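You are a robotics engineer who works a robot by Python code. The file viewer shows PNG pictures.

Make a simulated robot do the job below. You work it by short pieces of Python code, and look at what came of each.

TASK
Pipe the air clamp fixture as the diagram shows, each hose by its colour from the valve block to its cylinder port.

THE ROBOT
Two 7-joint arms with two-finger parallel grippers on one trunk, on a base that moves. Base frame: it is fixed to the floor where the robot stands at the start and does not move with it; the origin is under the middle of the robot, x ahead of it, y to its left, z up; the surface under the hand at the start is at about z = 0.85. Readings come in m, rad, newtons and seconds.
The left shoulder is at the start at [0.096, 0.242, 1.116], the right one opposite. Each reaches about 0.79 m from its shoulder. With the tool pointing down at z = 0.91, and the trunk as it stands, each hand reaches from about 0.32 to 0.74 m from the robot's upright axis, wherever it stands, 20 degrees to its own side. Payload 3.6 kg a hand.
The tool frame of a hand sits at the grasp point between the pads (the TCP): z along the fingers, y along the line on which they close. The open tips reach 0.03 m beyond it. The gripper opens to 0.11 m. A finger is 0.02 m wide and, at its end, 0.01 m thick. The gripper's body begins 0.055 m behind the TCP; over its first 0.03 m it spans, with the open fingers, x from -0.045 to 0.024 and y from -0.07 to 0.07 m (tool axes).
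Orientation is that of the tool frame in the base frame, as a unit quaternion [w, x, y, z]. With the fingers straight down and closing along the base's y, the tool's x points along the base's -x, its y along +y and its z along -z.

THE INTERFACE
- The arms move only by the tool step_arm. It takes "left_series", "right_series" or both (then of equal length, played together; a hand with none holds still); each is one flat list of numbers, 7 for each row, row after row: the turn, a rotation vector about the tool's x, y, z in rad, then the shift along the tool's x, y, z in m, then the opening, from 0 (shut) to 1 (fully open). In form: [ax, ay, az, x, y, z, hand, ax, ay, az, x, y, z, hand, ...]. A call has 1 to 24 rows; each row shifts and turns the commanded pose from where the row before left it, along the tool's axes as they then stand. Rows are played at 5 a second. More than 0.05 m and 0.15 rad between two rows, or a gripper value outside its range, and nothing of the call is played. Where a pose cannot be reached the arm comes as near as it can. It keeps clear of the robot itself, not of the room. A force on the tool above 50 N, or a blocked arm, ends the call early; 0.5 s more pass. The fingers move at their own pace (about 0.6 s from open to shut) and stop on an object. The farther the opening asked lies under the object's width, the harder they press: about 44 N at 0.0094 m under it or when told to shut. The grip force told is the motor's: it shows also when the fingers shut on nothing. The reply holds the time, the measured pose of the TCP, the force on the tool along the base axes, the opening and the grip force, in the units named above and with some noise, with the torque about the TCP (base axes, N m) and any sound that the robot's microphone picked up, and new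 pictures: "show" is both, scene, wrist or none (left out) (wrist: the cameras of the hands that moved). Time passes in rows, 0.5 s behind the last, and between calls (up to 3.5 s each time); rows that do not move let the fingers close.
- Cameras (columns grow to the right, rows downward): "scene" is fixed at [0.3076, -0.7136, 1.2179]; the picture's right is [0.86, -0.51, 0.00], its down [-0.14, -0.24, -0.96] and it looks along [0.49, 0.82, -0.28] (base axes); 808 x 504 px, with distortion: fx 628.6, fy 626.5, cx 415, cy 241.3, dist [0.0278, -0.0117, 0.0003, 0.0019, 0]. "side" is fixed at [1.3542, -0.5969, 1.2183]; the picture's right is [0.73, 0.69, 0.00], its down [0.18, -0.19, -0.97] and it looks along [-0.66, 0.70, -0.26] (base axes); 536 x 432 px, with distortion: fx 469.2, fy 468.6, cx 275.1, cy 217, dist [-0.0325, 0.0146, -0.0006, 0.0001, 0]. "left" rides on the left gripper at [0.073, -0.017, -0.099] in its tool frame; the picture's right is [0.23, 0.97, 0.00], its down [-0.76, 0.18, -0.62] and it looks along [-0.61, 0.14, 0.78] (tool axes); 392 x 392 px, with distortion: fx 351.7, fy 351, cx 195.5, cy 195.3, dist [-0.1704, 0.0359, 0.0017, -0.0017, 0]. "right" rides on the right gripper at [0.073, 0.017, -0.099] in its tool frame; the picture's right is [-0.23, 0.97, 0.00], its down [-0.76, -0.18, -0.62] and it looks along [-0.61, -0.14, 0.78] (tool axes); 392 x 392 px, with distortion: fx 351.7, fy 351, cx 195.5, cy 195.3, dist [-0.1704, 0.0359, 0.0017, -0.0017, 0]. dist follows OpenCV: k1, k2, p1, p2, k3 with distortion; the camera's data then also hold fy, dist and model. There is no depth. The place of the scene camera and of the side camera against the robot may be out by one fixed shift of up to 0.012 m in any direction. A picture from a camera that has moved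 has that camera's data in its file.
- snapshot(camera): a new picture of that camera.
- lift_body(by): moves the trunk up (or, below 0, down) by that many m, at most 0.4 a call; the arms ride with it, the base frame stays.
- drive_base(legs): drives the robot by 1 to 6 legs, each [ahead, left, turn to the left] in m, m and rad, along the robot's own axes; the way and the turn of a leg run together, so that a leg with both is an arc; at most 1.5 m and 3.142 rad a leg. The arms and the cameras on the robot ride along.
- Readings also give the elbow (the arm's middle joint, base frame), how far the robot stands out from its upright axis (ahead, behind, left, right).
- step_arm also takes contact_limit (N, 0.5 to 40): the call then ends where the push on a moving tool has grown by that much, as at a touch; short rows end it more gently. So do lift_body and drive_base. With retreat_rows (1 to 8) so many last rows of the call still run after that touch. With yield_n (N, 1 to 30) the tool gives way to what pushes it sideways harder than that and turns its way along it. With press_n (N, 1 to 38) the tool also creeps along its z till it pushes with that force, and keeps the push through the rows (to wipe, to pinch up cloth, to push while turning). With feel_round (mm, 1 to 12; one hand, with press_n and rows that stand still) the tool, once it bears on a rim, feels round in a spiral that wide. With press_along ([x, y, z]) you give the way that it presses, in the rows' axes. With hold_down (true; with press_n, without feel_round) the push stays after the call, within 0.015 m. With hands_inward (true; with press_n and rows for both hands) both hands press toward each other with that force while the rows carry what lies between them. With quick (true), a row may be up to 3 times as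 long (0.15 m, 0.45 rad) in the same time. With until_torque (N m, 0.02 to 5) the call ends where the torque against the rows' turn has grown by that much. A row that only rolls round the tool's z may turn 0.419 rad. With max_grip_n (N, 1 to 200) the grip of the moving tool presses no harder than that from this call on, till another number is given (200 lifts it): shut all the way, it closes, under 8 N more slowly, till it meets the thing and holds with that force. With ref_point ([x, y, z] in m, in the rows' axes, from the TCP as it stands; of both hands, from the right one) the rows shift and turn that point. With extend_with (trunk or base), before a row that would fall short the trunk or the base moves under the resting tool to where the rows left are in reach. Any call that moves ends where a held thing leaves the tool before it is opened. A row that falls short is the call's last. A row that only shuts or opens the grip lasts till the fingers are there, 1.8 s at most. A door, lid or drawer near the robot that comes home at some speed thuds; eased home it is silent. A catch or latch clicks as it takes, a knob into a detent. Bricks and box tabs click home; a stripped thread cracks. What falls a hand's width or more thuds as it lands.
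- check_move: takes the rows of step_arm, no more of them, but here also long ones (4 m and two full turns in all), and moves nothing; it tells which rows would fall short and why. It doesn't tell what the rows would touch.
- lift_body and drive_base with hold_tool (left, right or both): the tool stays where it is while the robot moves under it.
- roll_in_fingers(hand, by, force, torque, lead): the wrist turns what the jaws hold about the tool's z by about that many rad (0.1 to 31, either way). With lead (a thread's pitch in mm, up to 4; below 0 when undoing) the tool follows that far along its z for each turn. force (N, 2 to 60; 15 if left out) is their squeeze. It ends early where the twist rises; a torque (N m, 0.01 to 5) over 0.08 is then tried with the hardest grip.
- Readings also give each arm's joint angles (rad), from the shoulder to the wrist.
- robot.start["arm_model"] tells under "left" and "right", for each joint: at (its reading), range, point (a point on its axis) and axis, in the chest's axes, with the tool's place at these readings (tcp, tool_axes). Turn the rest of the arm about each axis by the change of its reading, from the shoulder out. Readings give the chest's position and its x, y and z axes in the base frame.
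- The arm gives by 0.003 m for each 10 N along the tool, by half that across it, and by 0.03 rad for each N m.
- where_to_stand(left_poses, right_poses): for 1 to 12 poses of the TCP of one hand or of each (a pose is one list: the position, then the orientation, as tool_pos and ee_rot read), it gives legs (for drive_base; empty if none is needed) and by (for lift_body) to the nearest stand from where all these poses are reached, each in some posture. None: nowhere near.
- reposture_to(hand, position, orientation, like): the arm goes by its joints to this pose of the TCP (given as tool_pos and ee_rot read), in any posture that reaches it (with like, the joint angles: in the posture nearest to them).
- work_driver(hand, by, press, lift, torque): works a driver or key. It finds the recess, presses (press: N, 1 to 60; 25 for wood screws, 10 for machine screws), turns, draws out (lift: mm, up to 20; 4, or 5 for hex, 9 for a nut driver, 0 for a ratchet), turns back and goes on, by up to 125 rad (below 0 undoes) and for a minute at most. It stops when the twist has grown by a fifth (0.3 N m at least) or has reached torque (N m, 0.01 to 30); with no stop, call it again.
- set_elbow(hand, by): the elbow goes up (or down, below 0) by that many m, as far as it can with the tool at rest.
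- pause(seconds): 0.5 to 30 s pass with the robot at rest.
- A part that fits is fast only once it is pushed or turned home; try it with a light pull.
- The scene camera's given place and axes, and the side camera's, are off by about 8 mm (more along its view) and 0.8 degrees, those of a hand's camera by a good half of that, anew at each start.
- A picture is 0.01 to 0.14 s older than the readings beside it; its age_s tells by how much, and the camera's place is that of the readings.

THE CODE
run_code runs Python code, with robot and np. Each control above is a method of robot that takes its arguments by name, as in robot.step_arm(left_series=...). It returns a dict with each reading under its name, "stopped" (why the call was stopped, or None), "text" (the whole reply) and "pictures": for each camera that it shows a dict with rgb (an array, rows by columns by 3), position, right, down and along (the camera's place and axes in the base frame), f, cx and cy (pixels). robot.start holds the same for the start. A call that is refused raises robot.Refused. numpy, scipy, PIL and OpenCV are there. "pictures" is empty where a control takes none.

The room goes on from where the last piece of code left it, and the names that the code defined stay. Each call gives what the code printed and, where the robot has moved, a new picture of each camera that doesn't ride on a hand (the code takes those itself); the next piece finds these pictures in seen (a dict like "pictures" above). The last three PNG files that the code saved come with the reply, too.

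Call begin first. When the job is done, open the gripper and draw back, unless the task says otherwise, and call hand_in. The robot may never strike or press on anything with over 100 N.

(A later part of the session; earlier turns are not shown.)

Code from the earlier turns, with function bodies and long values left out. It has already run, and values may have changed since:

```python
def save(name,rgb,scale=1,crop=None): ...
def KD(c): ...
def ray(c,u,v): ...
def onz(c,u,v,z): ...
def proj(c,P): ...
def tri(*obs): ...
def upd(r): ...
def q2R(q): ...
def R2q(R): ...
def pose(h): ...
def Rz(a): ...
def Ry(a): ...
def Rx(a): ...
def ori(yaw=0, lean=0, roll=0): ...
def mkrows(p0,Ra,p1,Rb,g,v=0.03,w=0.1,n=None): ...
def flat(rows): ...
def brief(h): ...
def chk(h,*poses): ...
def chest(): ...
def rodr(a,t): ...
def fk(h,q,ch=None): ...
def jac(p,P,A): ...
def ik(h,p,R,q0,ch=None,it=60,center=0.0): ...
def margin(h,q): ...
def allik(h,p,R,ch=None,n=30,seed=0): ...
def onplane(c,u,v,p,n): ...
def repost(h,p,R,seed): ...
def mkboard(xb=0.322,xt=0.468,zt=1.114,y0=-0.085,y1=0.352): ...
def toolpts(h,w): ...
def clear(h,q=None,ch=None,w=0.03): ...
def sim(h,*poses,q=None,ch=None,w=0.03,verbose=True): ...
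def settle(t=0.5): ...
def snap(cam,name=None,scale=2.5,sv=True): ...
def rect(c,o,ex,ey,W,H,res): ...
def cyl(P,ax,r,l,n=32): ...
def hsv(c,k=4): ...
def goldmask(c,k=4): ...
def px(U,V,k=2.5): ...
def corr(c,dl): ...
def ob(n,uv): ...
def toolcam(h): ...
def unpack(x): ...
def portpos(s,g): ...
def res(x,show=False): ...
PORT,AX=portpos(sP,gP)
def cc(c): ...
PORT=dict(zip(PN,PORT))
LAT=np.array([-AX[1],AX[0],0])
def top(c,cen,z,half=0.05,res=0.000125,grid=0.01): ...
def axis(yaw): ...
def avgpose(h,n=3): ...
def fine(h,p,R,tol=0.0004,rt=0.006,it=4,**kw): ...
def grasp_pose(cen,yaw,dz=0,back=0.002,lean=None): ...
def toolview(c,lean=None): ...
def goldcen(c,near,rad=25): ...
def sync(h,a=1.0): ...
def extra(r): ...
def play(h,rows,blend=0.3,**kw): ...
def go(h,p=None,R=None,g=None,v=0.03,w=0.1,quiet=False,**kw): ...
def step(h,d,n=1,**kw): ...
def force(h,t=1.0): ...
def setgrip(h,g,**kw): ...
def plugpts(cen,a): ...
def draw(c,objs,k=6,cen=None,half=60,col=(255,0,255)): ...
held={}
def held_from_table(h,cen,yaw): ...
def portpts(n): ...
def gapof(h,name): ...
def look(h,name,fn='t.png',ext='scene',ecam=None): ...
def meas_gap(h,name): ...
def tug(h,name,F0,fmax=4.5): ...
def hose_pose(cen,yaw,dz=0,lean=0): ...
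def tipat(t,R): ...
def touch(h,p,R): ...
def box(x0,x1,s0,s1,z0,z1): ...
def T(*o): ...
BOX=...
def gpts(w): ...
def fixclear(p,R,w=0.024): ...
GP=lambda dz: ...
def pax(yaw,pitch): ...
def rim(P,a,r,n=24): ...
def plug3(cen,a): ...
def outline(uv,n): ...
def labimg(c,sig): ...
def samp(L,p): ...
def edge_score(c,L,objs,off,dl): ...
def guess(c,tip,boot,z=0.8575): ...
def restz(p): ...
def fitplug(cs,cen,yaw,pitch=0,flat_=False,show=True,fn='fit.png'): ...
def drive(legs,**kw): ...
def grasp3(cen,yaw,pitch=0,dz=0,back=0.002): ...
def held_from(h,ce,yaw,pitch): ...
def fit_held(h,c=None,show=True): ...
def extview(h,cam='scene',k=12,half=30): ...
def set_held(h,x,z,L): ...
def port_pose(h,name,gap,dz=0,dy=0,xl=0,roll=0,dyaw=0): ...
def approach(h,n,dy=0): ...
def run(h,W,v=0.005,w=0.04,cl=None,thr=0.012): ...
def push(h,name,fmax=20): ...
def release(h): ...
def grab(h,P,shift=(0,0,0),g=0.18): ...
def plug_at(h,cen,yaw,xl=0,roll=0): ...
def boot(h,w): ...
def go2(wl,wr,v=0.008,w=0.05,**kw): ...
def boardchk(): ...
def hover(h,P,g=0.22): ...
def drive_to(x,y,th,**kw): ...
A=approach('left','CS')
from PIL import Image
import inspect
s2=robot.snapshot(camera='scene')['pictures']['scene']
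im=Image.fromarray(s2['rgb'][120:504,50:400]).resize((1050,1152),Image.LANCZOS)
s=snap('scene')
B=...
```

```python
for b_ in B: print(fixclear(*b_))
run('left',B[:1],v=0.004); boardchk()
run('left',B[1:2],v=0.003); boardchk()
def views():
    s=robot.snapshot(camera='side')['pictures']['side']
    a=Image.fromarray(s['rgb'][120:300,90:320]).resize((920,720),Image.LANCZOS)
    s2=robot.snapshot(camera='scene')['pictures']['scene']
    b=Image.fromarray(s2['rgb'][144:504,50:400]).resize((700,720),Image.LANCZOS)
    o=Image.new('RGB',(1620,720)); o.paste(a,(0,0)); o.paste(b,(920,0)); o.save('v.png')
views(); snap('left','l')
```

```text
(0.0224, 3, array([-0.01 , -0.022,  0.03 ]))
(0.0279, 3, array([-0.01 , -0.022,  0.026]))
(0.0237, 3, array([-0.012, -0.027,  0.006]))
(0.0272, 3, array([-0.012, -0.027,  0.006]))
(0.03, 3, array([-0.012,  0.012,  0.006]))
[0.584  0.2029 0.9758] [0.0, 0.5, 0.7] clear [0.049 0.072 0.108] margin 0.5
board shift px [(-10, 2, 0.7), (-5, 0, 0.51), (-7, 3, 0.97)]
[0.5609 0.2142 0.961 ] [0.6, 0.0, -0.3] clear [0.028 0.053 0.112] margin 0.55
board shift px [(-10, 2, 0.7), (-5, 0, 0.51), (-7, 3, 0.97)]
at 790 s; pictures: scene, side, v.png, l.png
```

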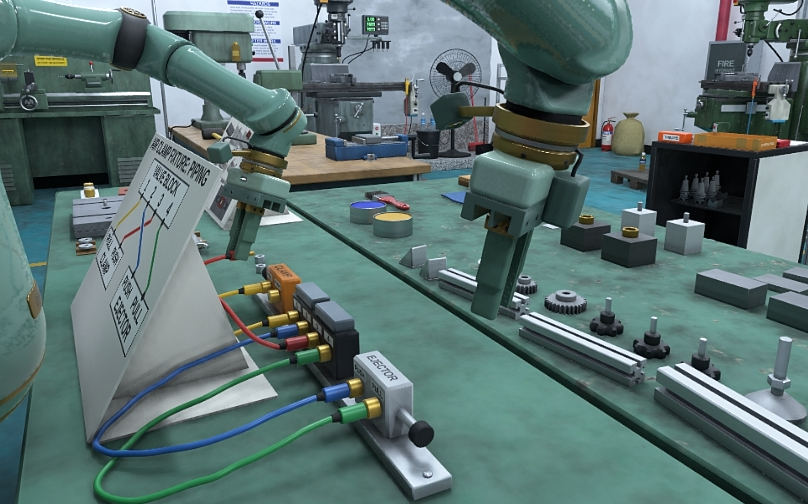

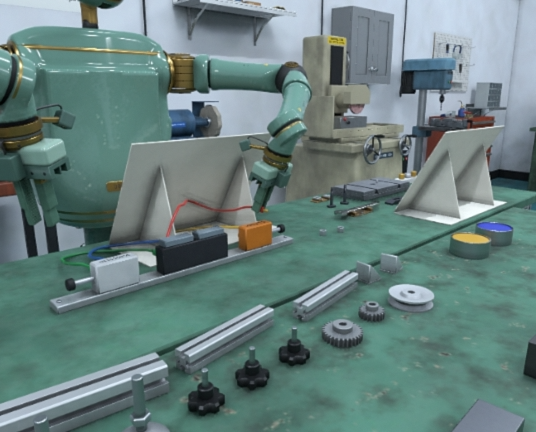

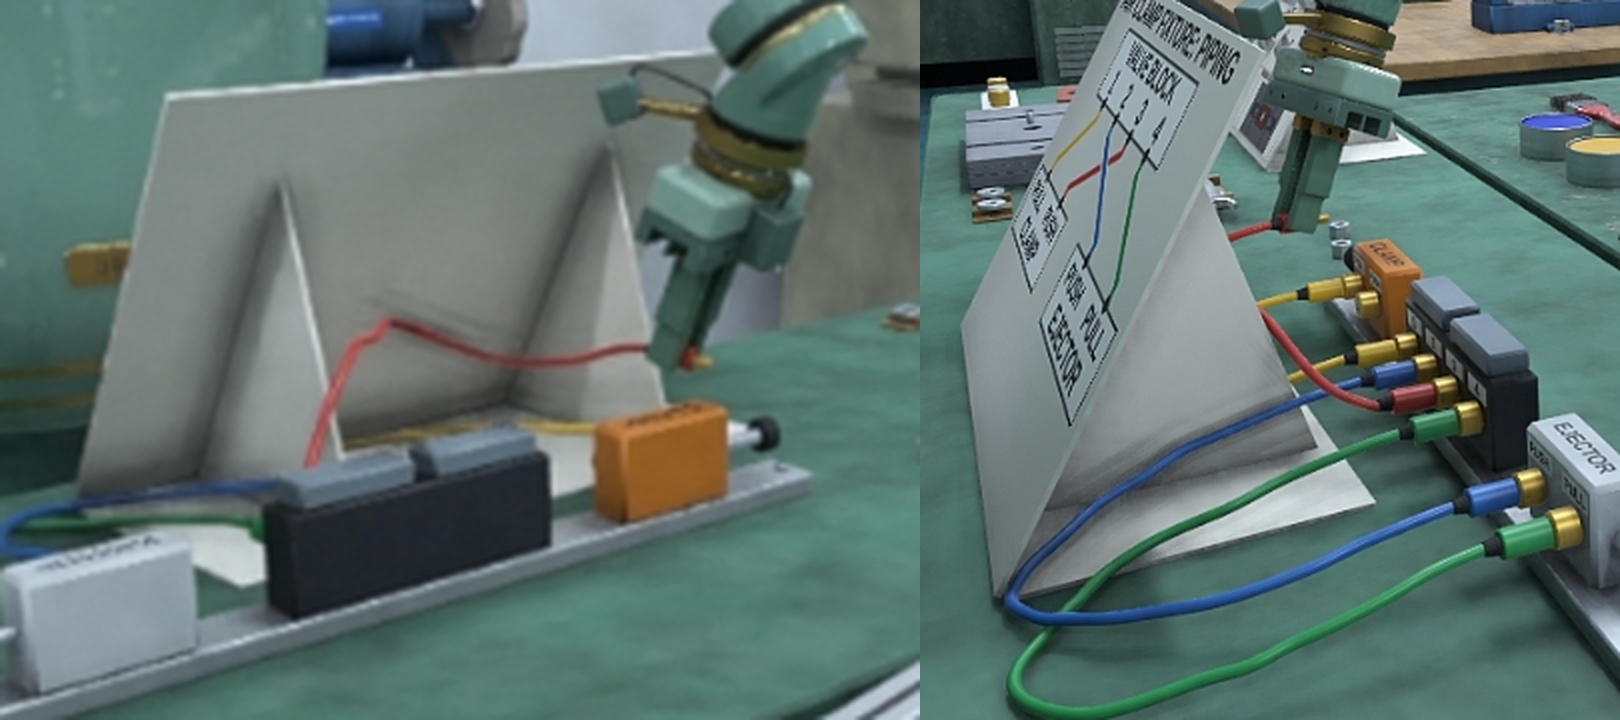

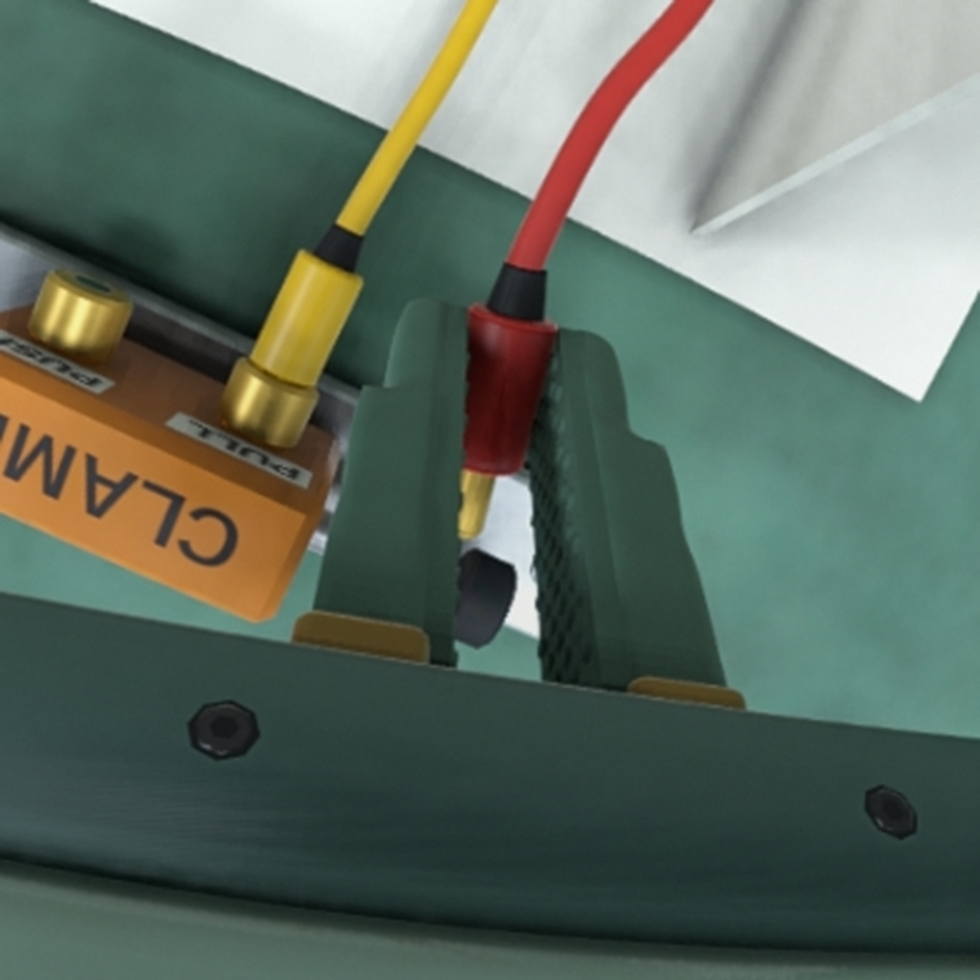

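```python
C=[port_pose('left','CS',-0.02,0.052,0.11,xl=2,dyaw=20),port_pose('left','CS',-0.06,0.04,0.14,xl=-2,dyaw=25)]
sim('left',*C)
for b_ in C: print(fixclear(*b_))
run('left',C[:1],v=0.004,cl=None); boardchk()
run('left',C[1:],v=0.004); boardchk()
views()
```

```text
sim [0.5922 0.2427 0.9682] err 0.0000 margin 0.55 clear [0.036 0.056 0.115] q [ 1.65  0.94 -1.96  1.66  2.31 -1.59  1.52] elb [0.455 0.441 1.259]
  sim [0.6321 0.2701 0.9566] err 0.0000 margin 0.56 clear [0.063 0.064 0.114] q [ 1.62  0.92 -1.95  1.51  2.27 -1.55  1.46] elb [0.457 0.438 1.253]
(0.0311, 3, array([ 0.   , -0.022,  0.03 ]))
(0.0274, 6, array([ 0.01 , -0.017,  0.03 ]))
[0.5914 0.2443 0.9675] [0.4, 0.5, -0.5] clear [0.052 0.062 0.12 ] margin 0.55
board shift px [(-10, 2, 0.69), (-5, 0, 0.51), (-7, 3, 0.97)]
[0.6324 0.2702 0.9579] [0.4, 0.8, 0.2] clear [0.085 0.068 0.114] margin 0.6
board shift px [(-10, 2, 0.69), (-5, 0, 0.51), (-7, 3, 0.97)]
at 796 s; pictures: scene, side, v.png
```

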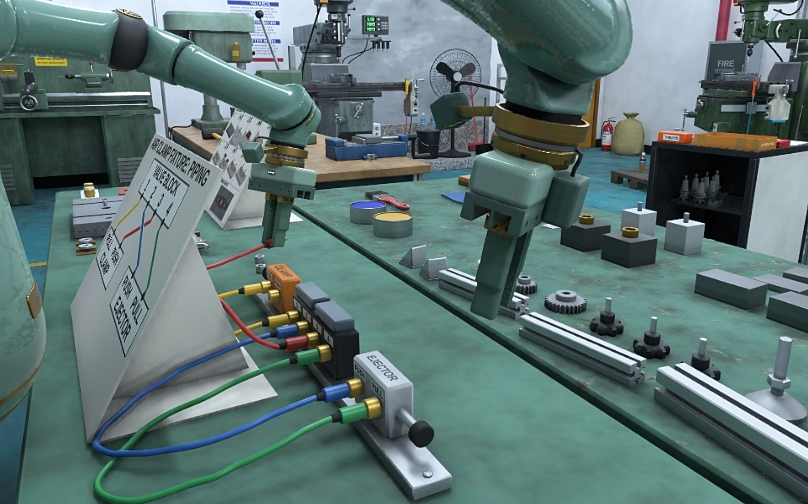

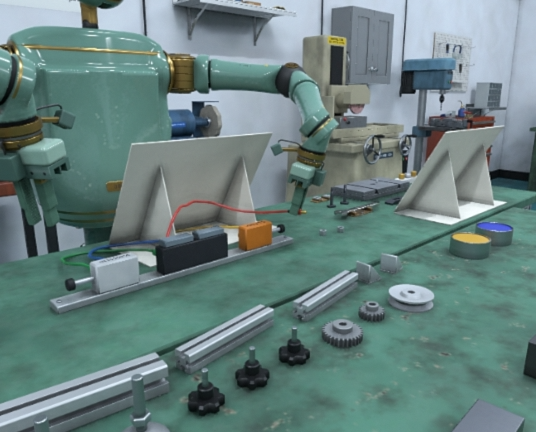

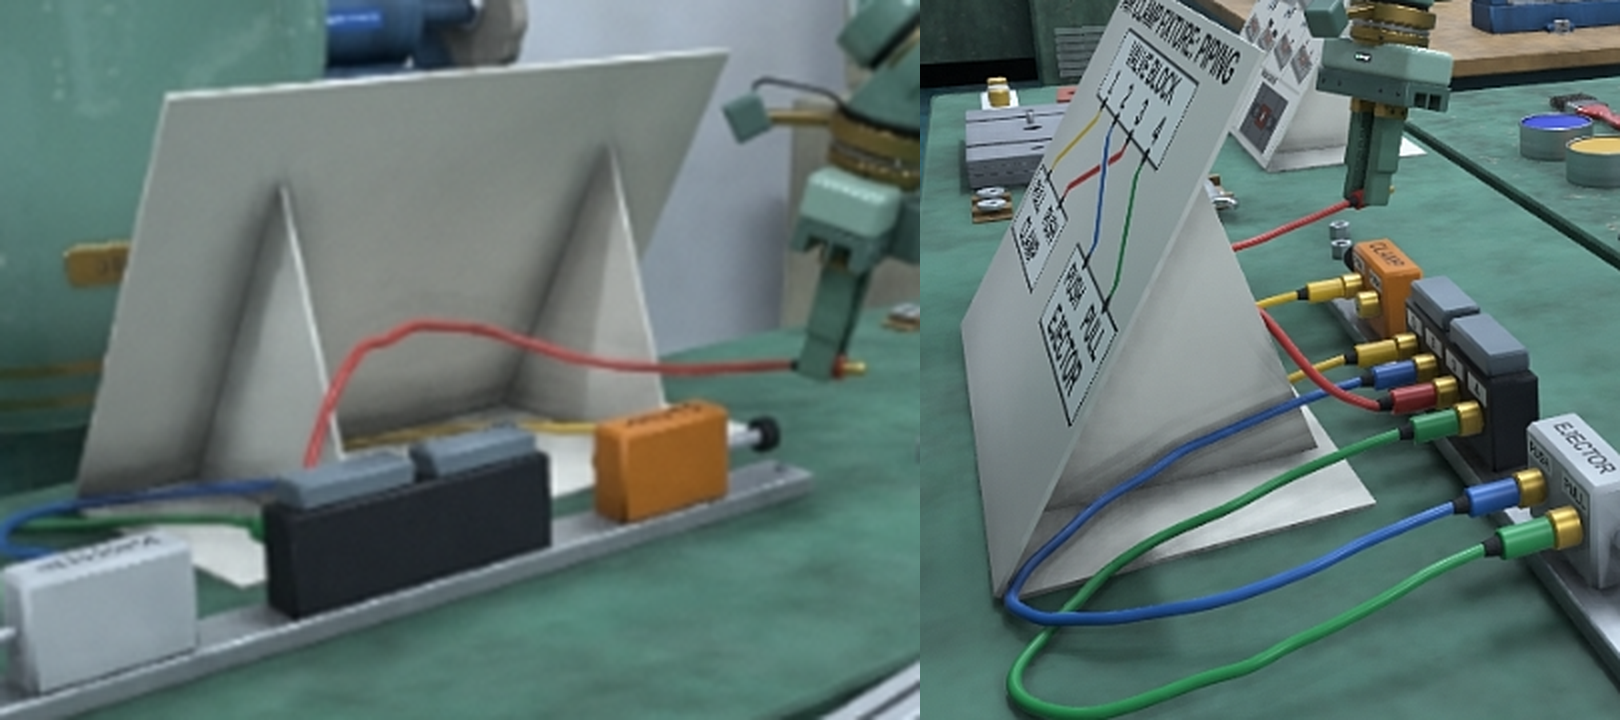

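```python
Dd=[port_pose('left','CS',-0.02,0.036,0.115,xl=0,dyaw=18),port_pose('left','CS',0.008,0.03,0.09,xl=2,dyaw=10),port_pose('left','CS',0.012,0.027,0.06,xl=3,dyaw=4)]
sim('left',*Dd)
for b_ in Dd: print(fixclear(*b_))
for b_ in Dd:
    run('left',[b_],v=0.003); boardchk()
views(); snap('left','l')
```

```text
sim [0.5917 0.2473 0.9524] err 0.0000 margin 0.61 clear [0.051 0.053 0.115] q [ 1.61  0.95 -1.96  1.68  2.23 -1.55  1.48] elb [0.453 0.443 1.251]
  sim [0.5633 0.2234 0.9462] err 0.0000 margin 0.60 clear [0.032 0.044 0.108] q [ 1.6   0.91 -1.97  1.76  2.21 -1.56  1.47] elb [0.46  0.435 1.248]
  sim [0.5579 0.193  0.9431] err 0.0000 margin 0.60 clear [0.032 0.045 0.093] q [ 1.59  0.82 -1.96  1.76  2.22 -1.58  1.46] elb [0.478 0.412 1.244]
(0.0178, 6, array([-0.01 , -0.017,  0.03 ]))
(0.021, 3, array([-0.012, -0.027,  0.006]))
(0.0238, 3, array([-0.012, -0.027,  0.006]))
[0.5915 0.2465 0.9528] [-0.3, -0.2, 0.0] clear [0.05  0.053 0.116] margin 0.62
board shift px [(-10, 2, 0.69), (-5, 0, 0.51), (-7, 3, 0.97)]
[0.5636 0.2223 0.9472] [1.1, -0.1, -0.3] clear [0.031 0.047 0.111] margin 0.59
board shift px [(-10, 2, 0.69), (-5, 0, 0.51), (-7, 3, 0.97)]
[0.5564 0.192  0.9428] [-0.2, -0.3, -0.5] clear [0.031 0.048 0.096] margin 0.6
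board shift px [(-10, 2, 0.69), (-5, 0, 0.51), (-7, 3, 0.97)]
at 805 s; pictures: scene, side, v.png, l.png
```

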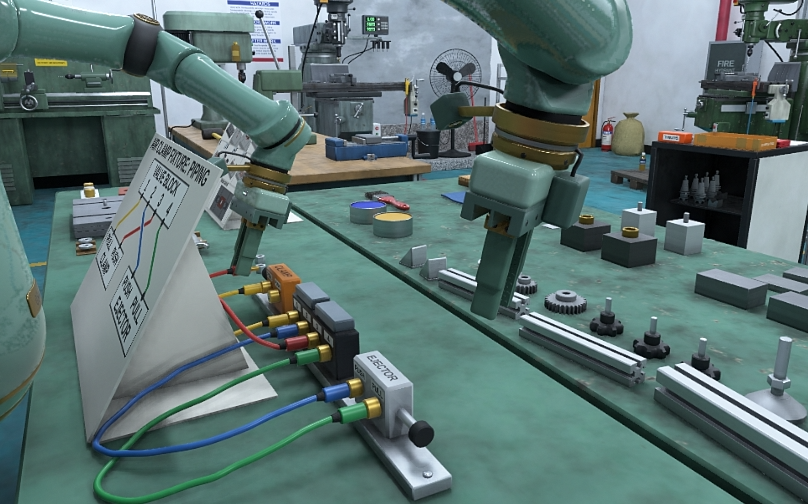

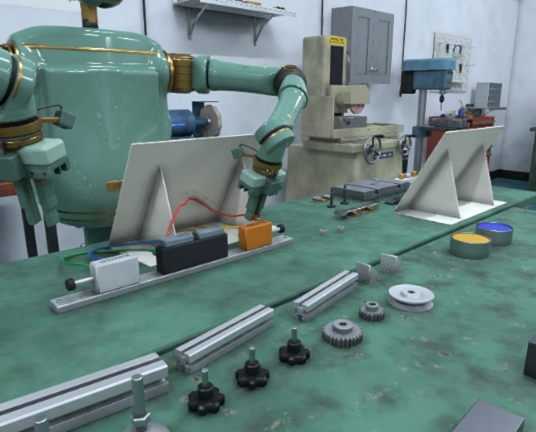

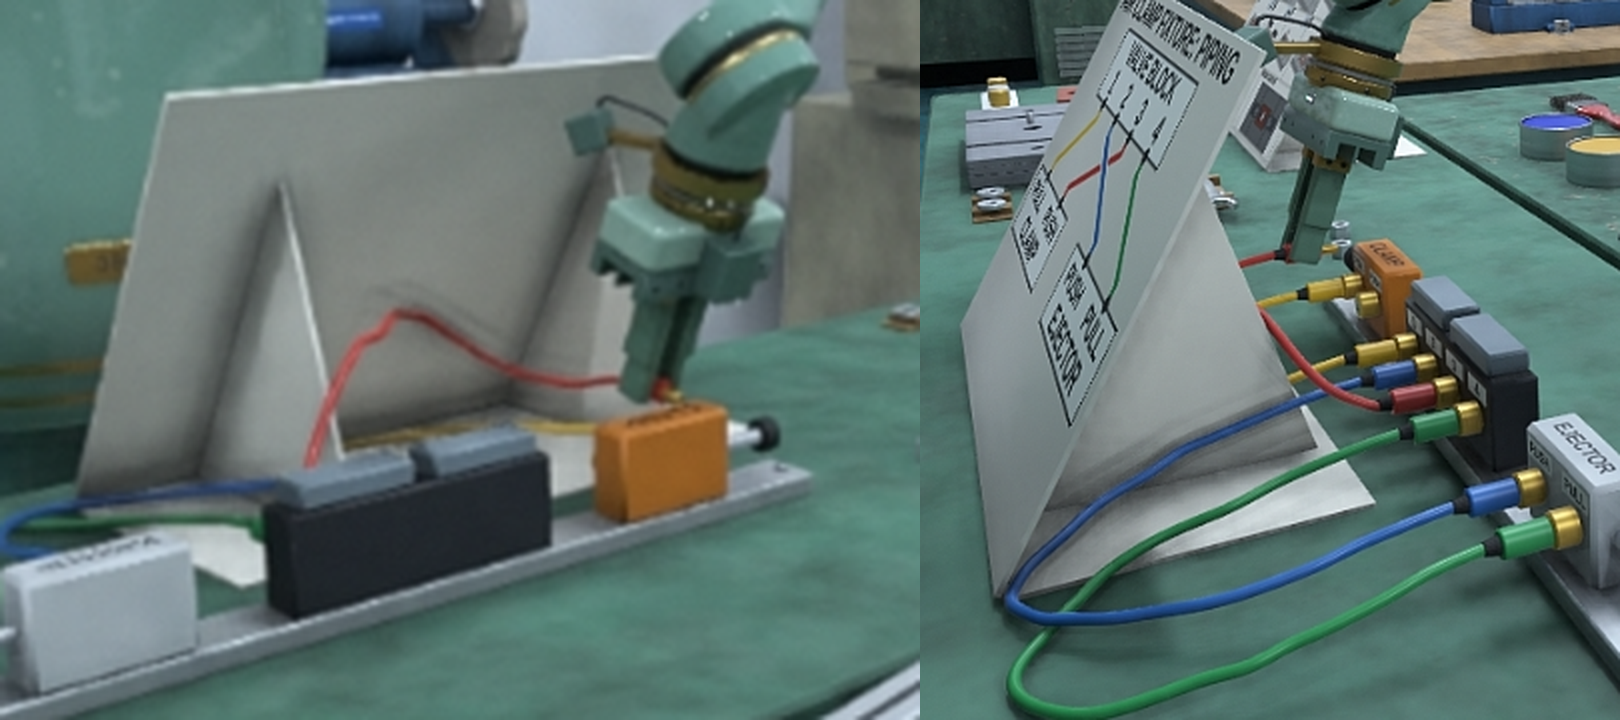

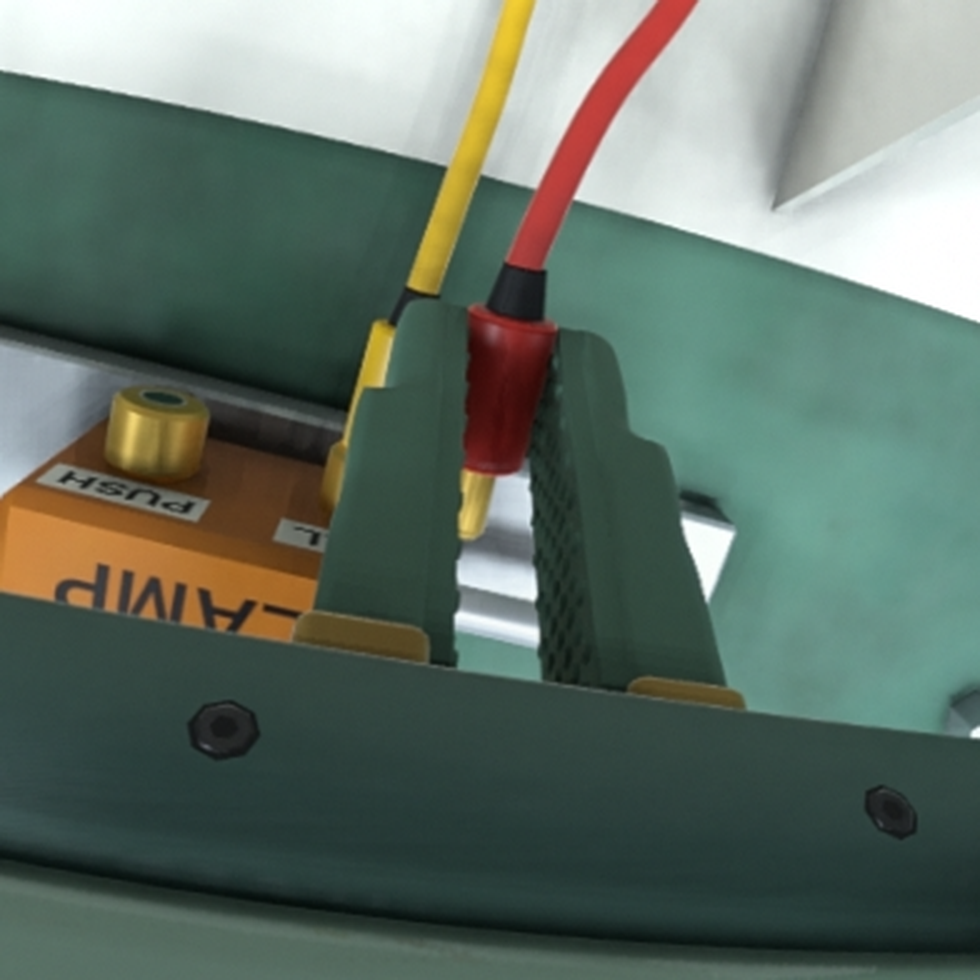

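```python
E=[port_pose('left','CS',0.013,0.026,0.035,xl=2,dyaw=0),port_pose('left','CS',0.015,0.025,0.015,xl=2,dyaw=0),port_pose('left','CS',0.016,0.022,0.0,xl=2,dyaw=0)]
sim('left',*E)
for b_ in E:
    run('left',[b_],v=0.0025); boardchk()
views(); snap('left','l')
```

```text
sim [0.555  0.1677 0.9422] err 0.0000 margin 0.60 clear [0.026 0.048 0.087] q [ 1.58  0.75 -1.96  1.76  2.19 -1.56  1.47] elb [0.49  0.394 1.244]
  sim [0.5518 0.1479 0.9412] err 0.0001 margin 0.60 clear [0.023 0.049 0.083] q [ 1.58  0.7  -1.96  1.76  2.19 -1.55  1.51] elb [0.497 0.38  1.242]
  sim [0.5499 0.133  0.9382] err 0.0000 margin 0.61 clear [0.023 0.048 0.079] q [ 1.57  0.65 -1.96  1.74  2.19 -1.54  1.53] elb [0.503 0.368 1.239]
[0.5555 0.167  0.942 ] [0.7, 0.6, 0.0] clear [0.027 0.05  0.087] margin 0.6
board shift px [(-10, 2, 0.69), (-5, 0, 0.5), (-7, 3, 0.97)]
[0.5529 0.1476 0.9425] [1.4, 0.0, -0.2] clear [0.024 0.051 0.084] margin 0.6
board shift px [(-10, 2, 0.69), (-5, 0, 0.5), (-7, 3, 0.97)]
[0.5497 0.1331 0.9378] [1.1, 0.2, -0.7] clear [0.022 0.049 0.08 ] margin 0.61
board shift px [(-10, 2, 0.69), (-5, 0, 0.5), (-7, 3, 0.96)]
at 812 s; pictures: scene, side, v.png, l.png
```

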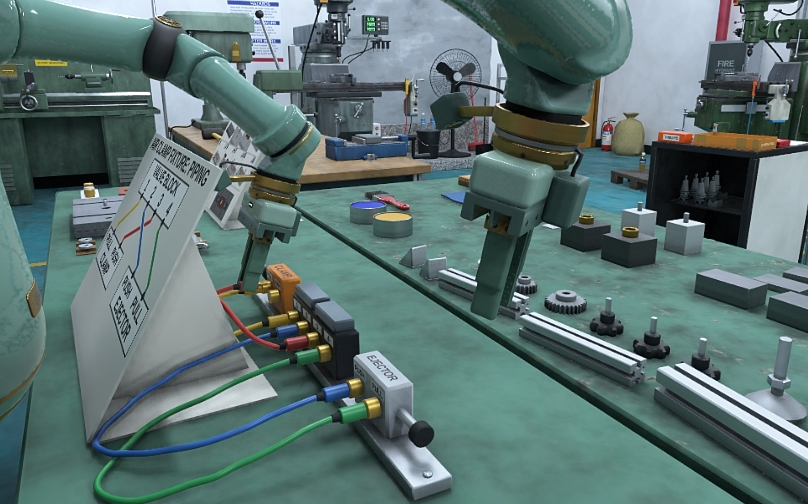

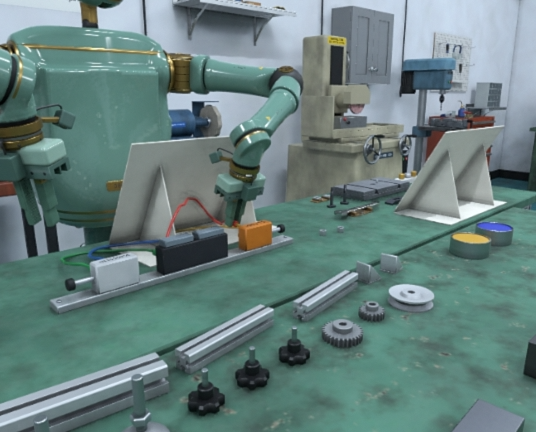

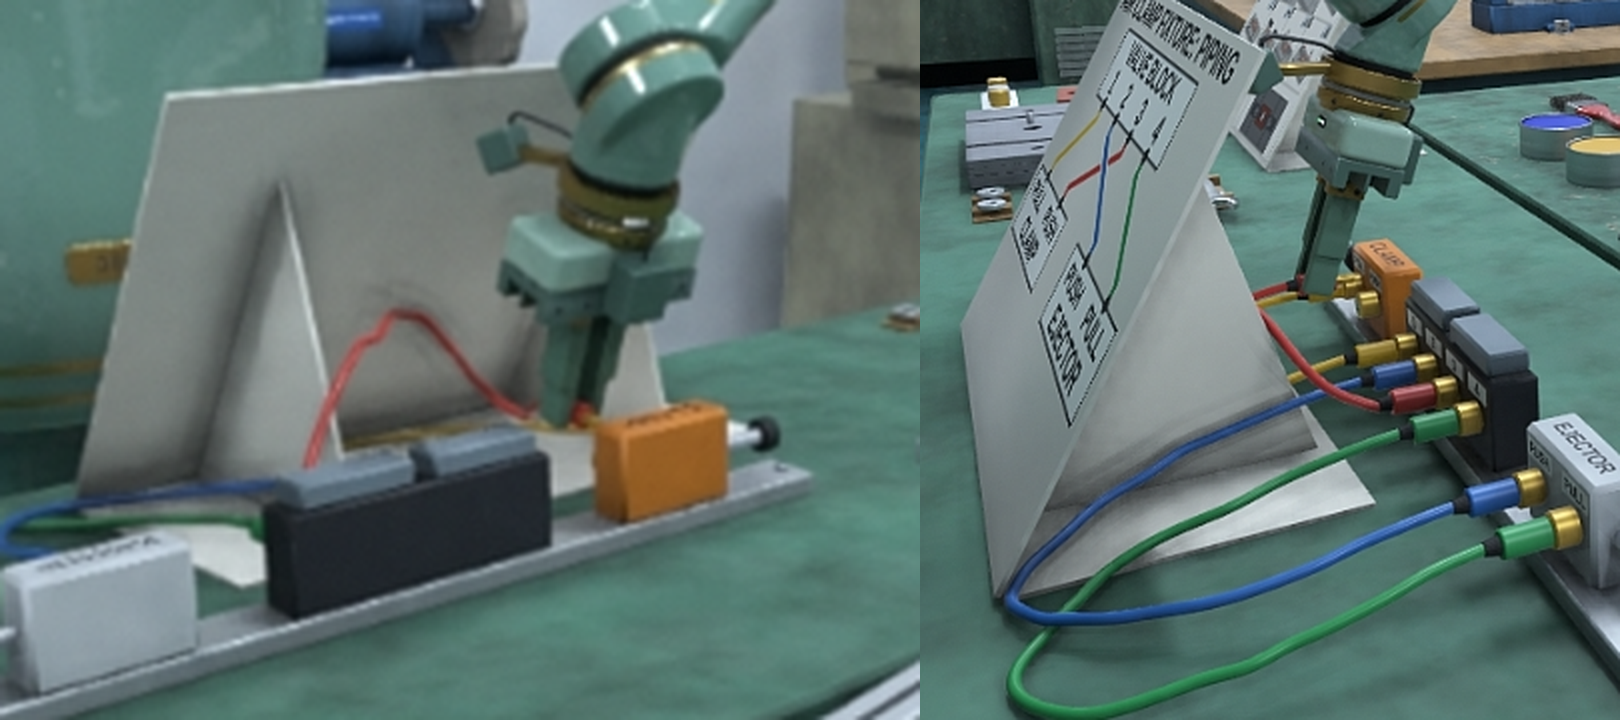

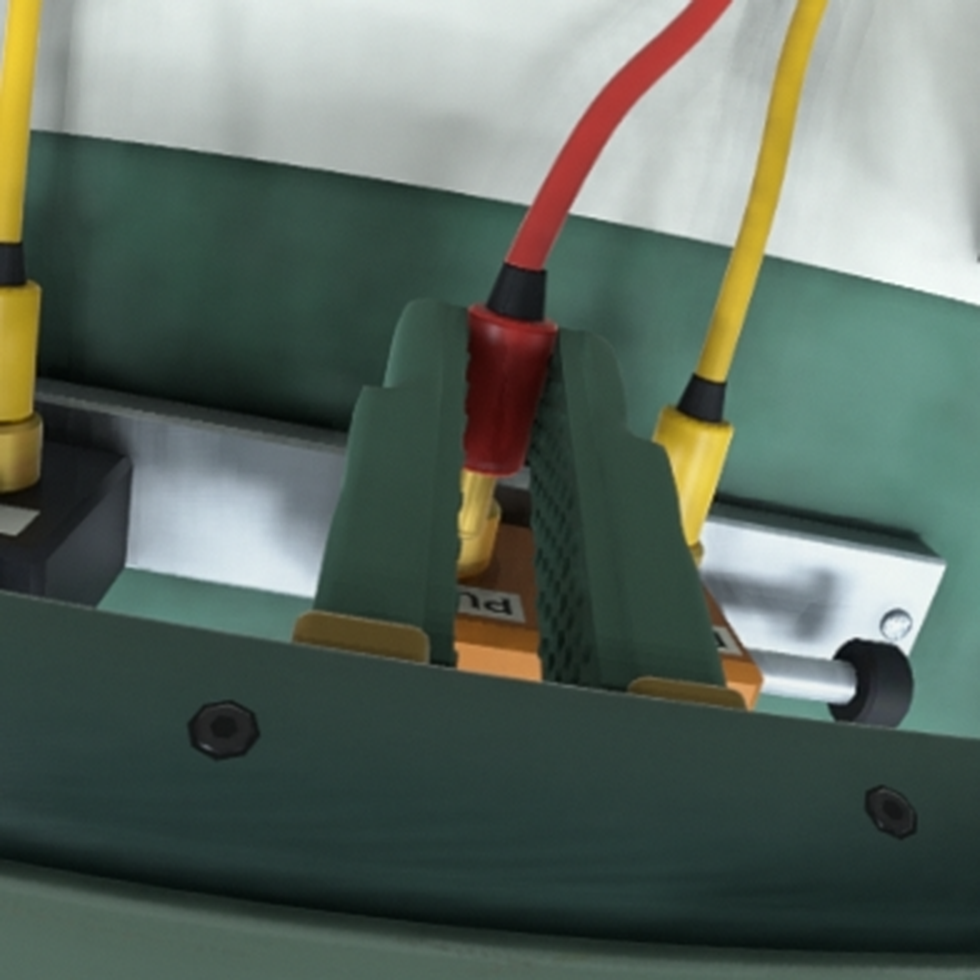

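```python
run('left',[port_pose('left','CS',0.018,0.012,xl=1),port_pose('left','CS',0.018,0.0)],v=0.003,cl=4); settle(); look('left','CS'); boardchk()
```

```text
[0.5469 0.1316 0.9292] [0.5, 0.0, -0.2] clear [0.025 0.042 0.074] margin 0.61
[0.5483 0.136  0.9166] [0.4, 0.6, -0.4] clear [0.03  0.035 0.068] margin 0.6
est gap,lat,z mm [17.7  0.9  0.1]
board shift px [(-10, 2, 0.69), (-5, 0, 0.5), (-7, 3, 0.96)]
at 816 s; pictures: scene, side, t.png
```

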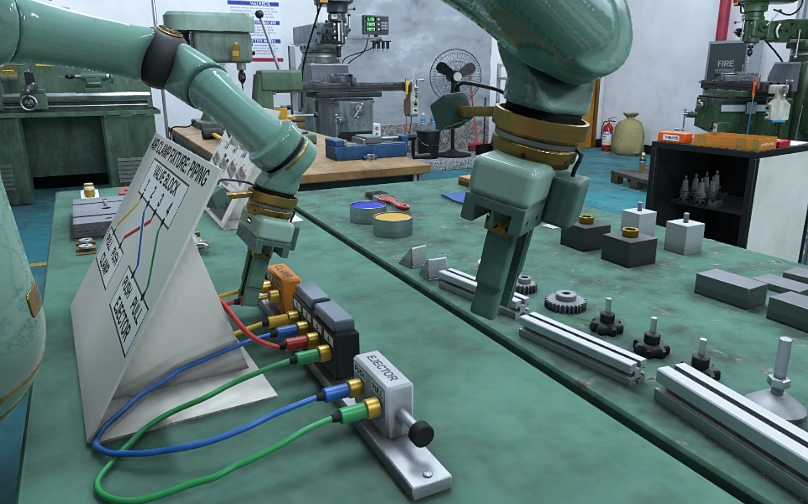

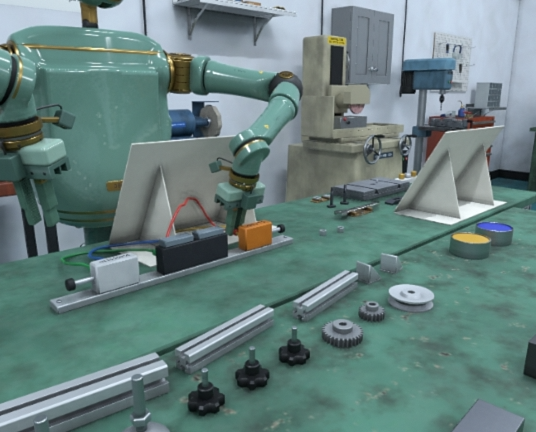

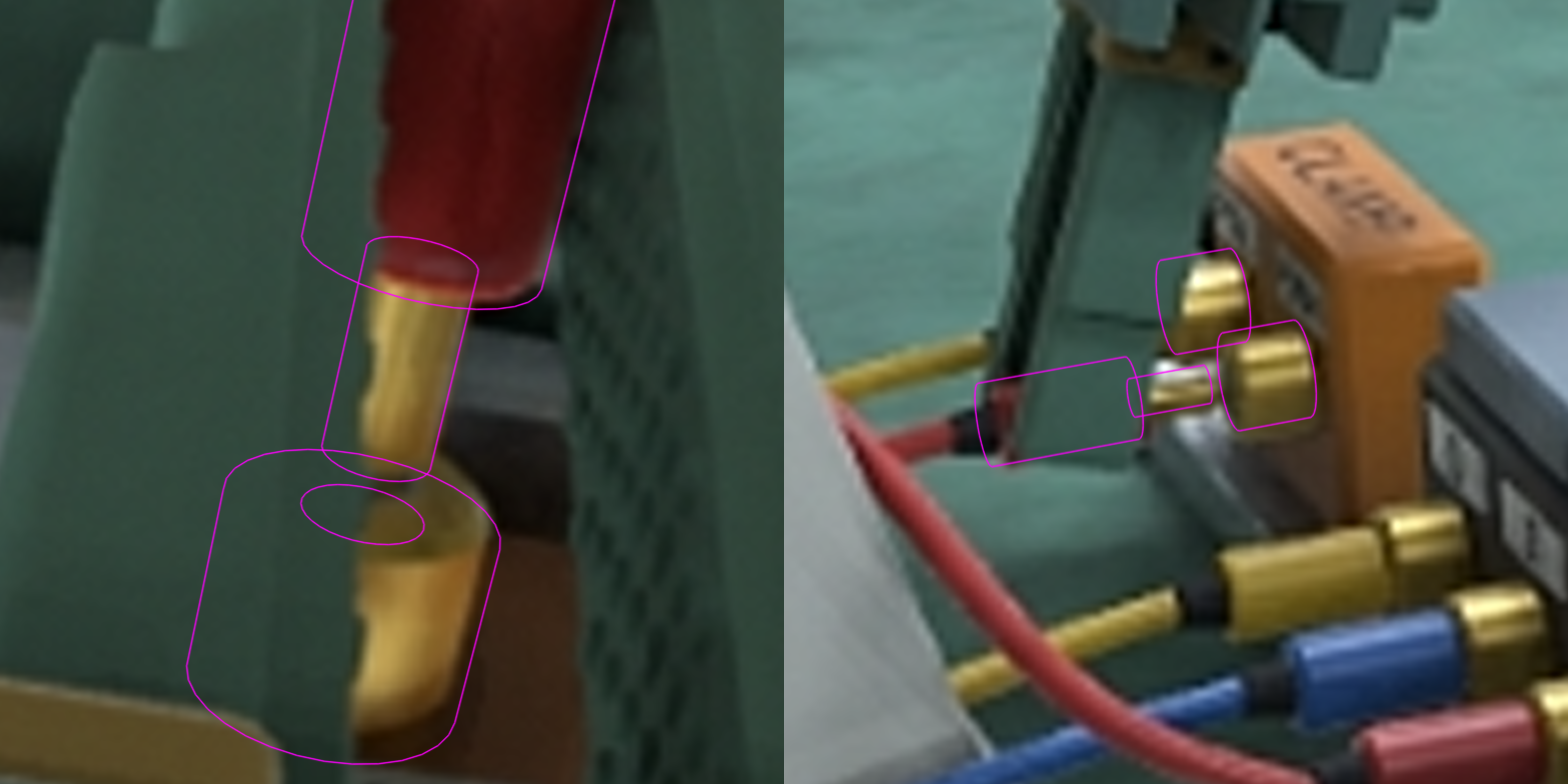

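```python
print(held['left'])
pl=robot.snapshot(camera='left')['pictures']['left']
Image.fromarray(pl['rgb'][160:260,160:240]).resize((960,1200),Image.BICUBIC).save('a.png')
s2=robot.snapshot(camera='scene')['pictures']['scene']
Image.fromarray(s2['rgb'][270:320,230:300]).resize((1400,1000),Image.BICUBIC).save('b.png')
```

```text
(array([-0.0024,  0.    ,  0.0257]), array([-0.9563,  0.    , -0.2924]))
at 816 s; pictures: a.png, b.png
```

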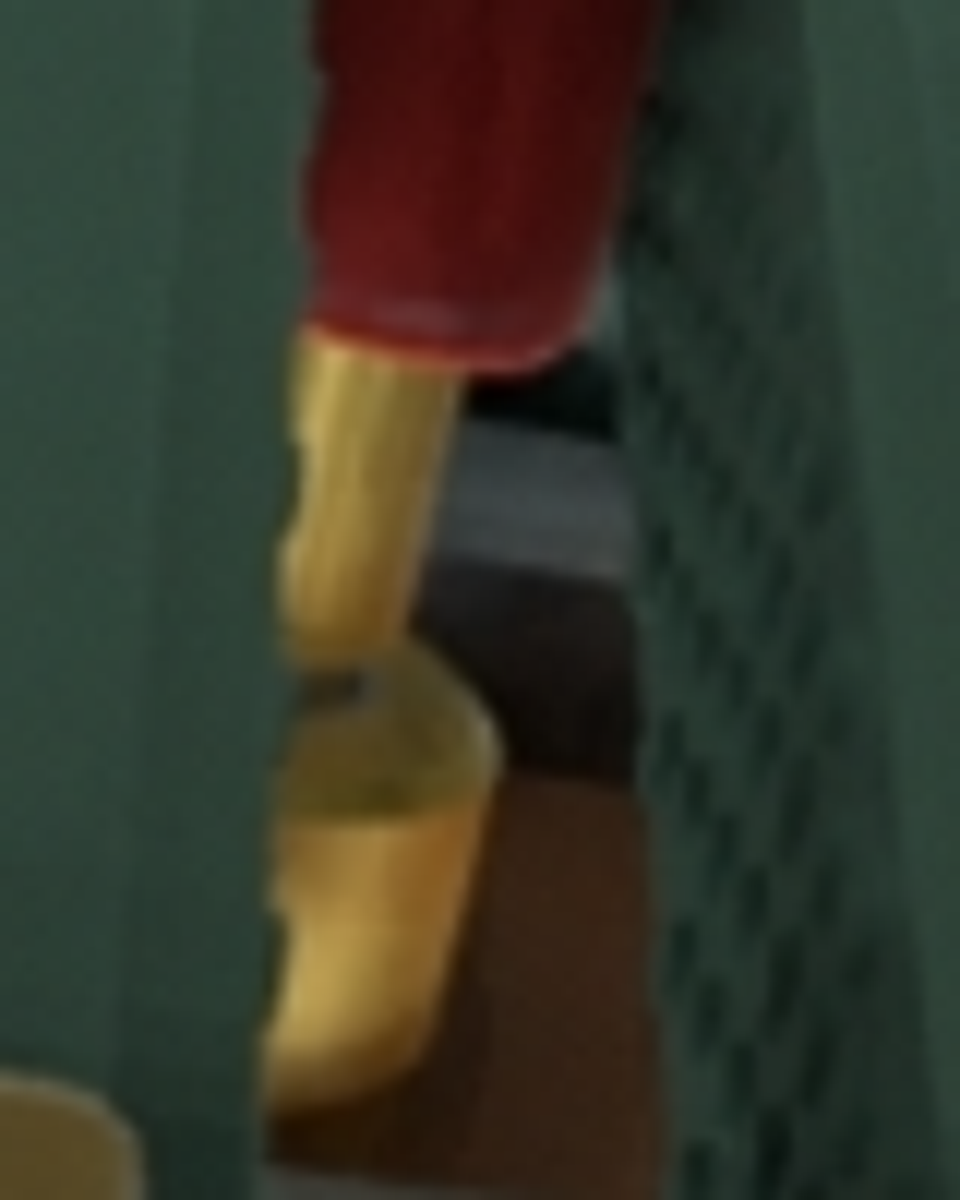

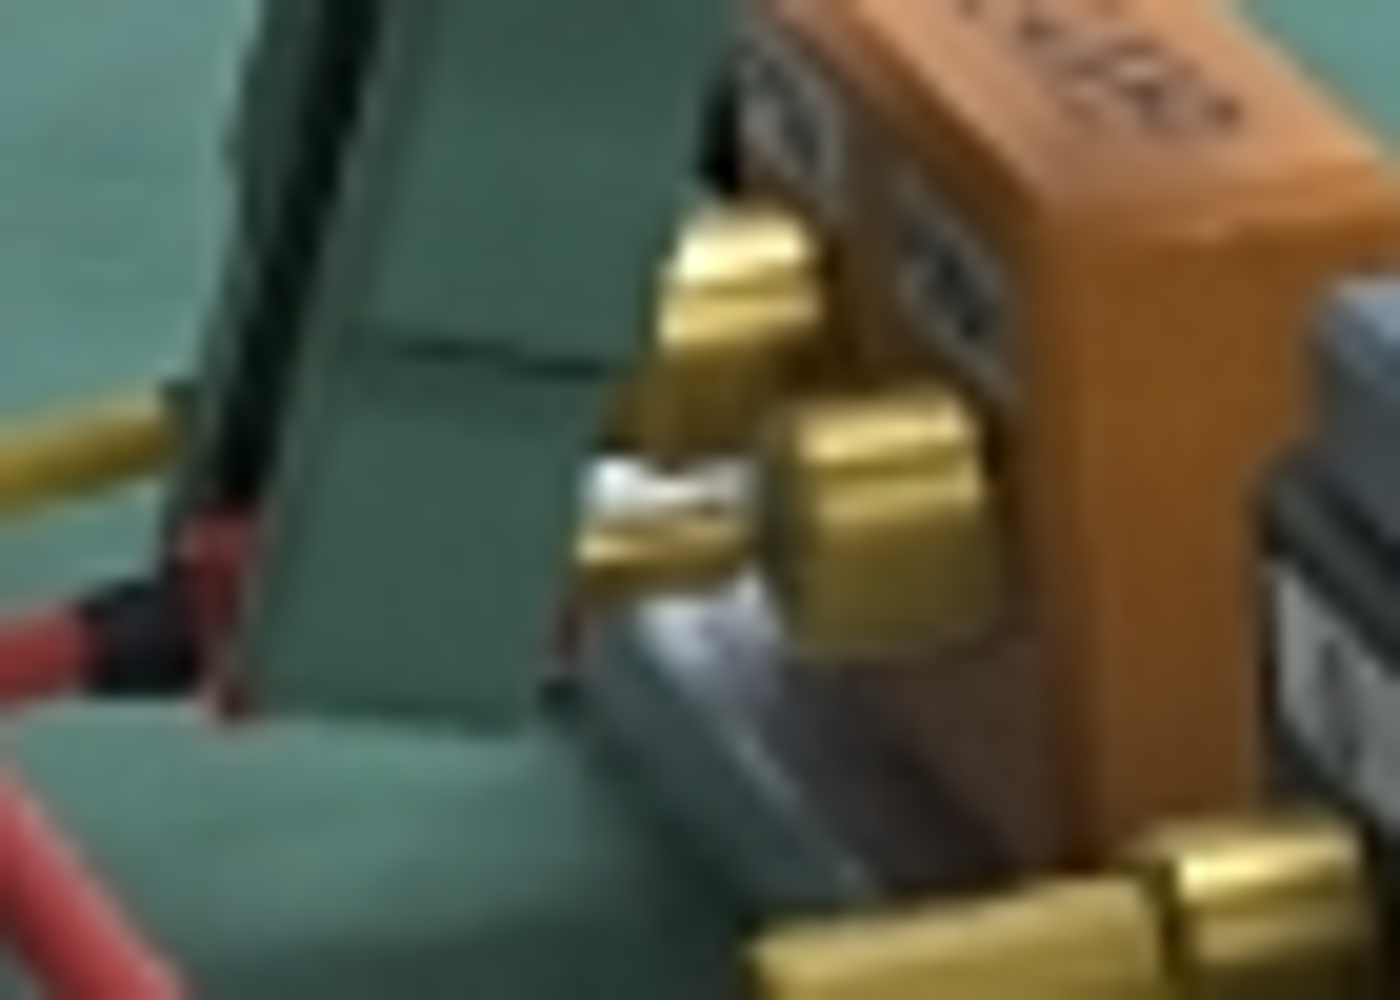

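```python
step('left',-0.001*LAT+0.001*AX,2,blend=0); settle(); look('left','CS')
```

```text
est gap,lat,z mm [16.7 -0.1  0.1]
at 817 s; pictures: scene, side, t.png
```

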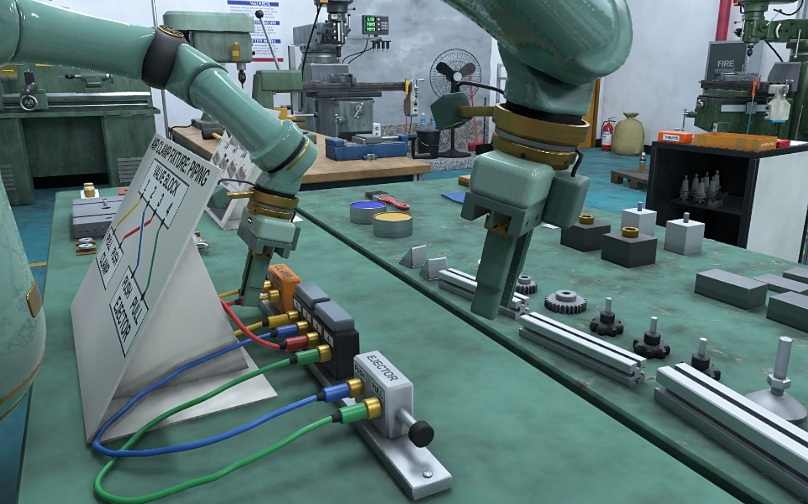

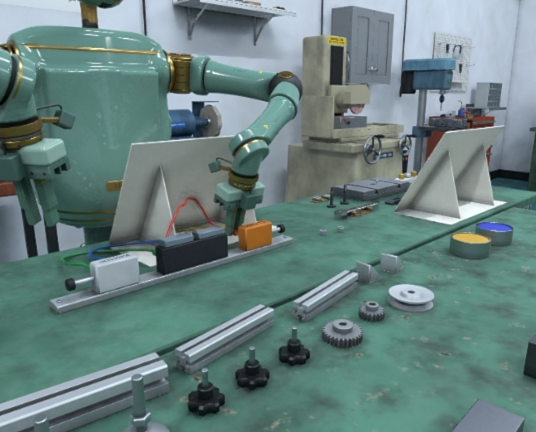

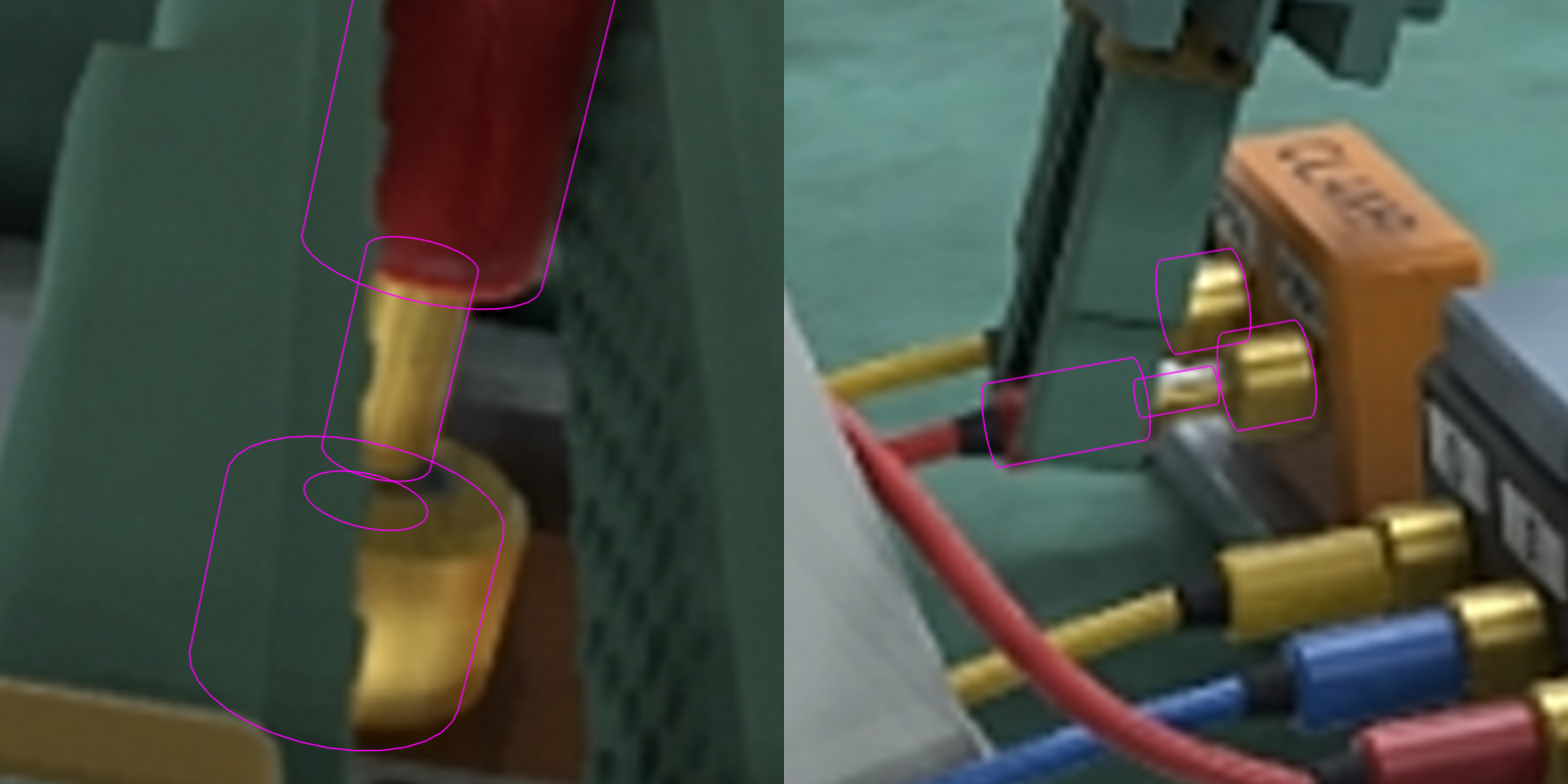

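```python
F=force('left',1.0); print(F, meas_gap('left','CS').round(1))
look('left','CS',fn='t0.png')
step('left',0.0006*LAT,2,blend=0); F=force('left',1.0); print(F, meas_gap('left','CS').round(1)); look('left','CS')
```

```text
[ 0.4 -0.2 -0.1] [15.  -0.4  0.3]
est gap,lat,z mm [16.7 -0.1  0.1]
[-0.1 -0.4  0. ] [16.9  0.9  1.1]
est gap,lat,z mm [16.7  0.5  0.1]
at 820 s; pictures: scene, side, t0.png, t.png
```

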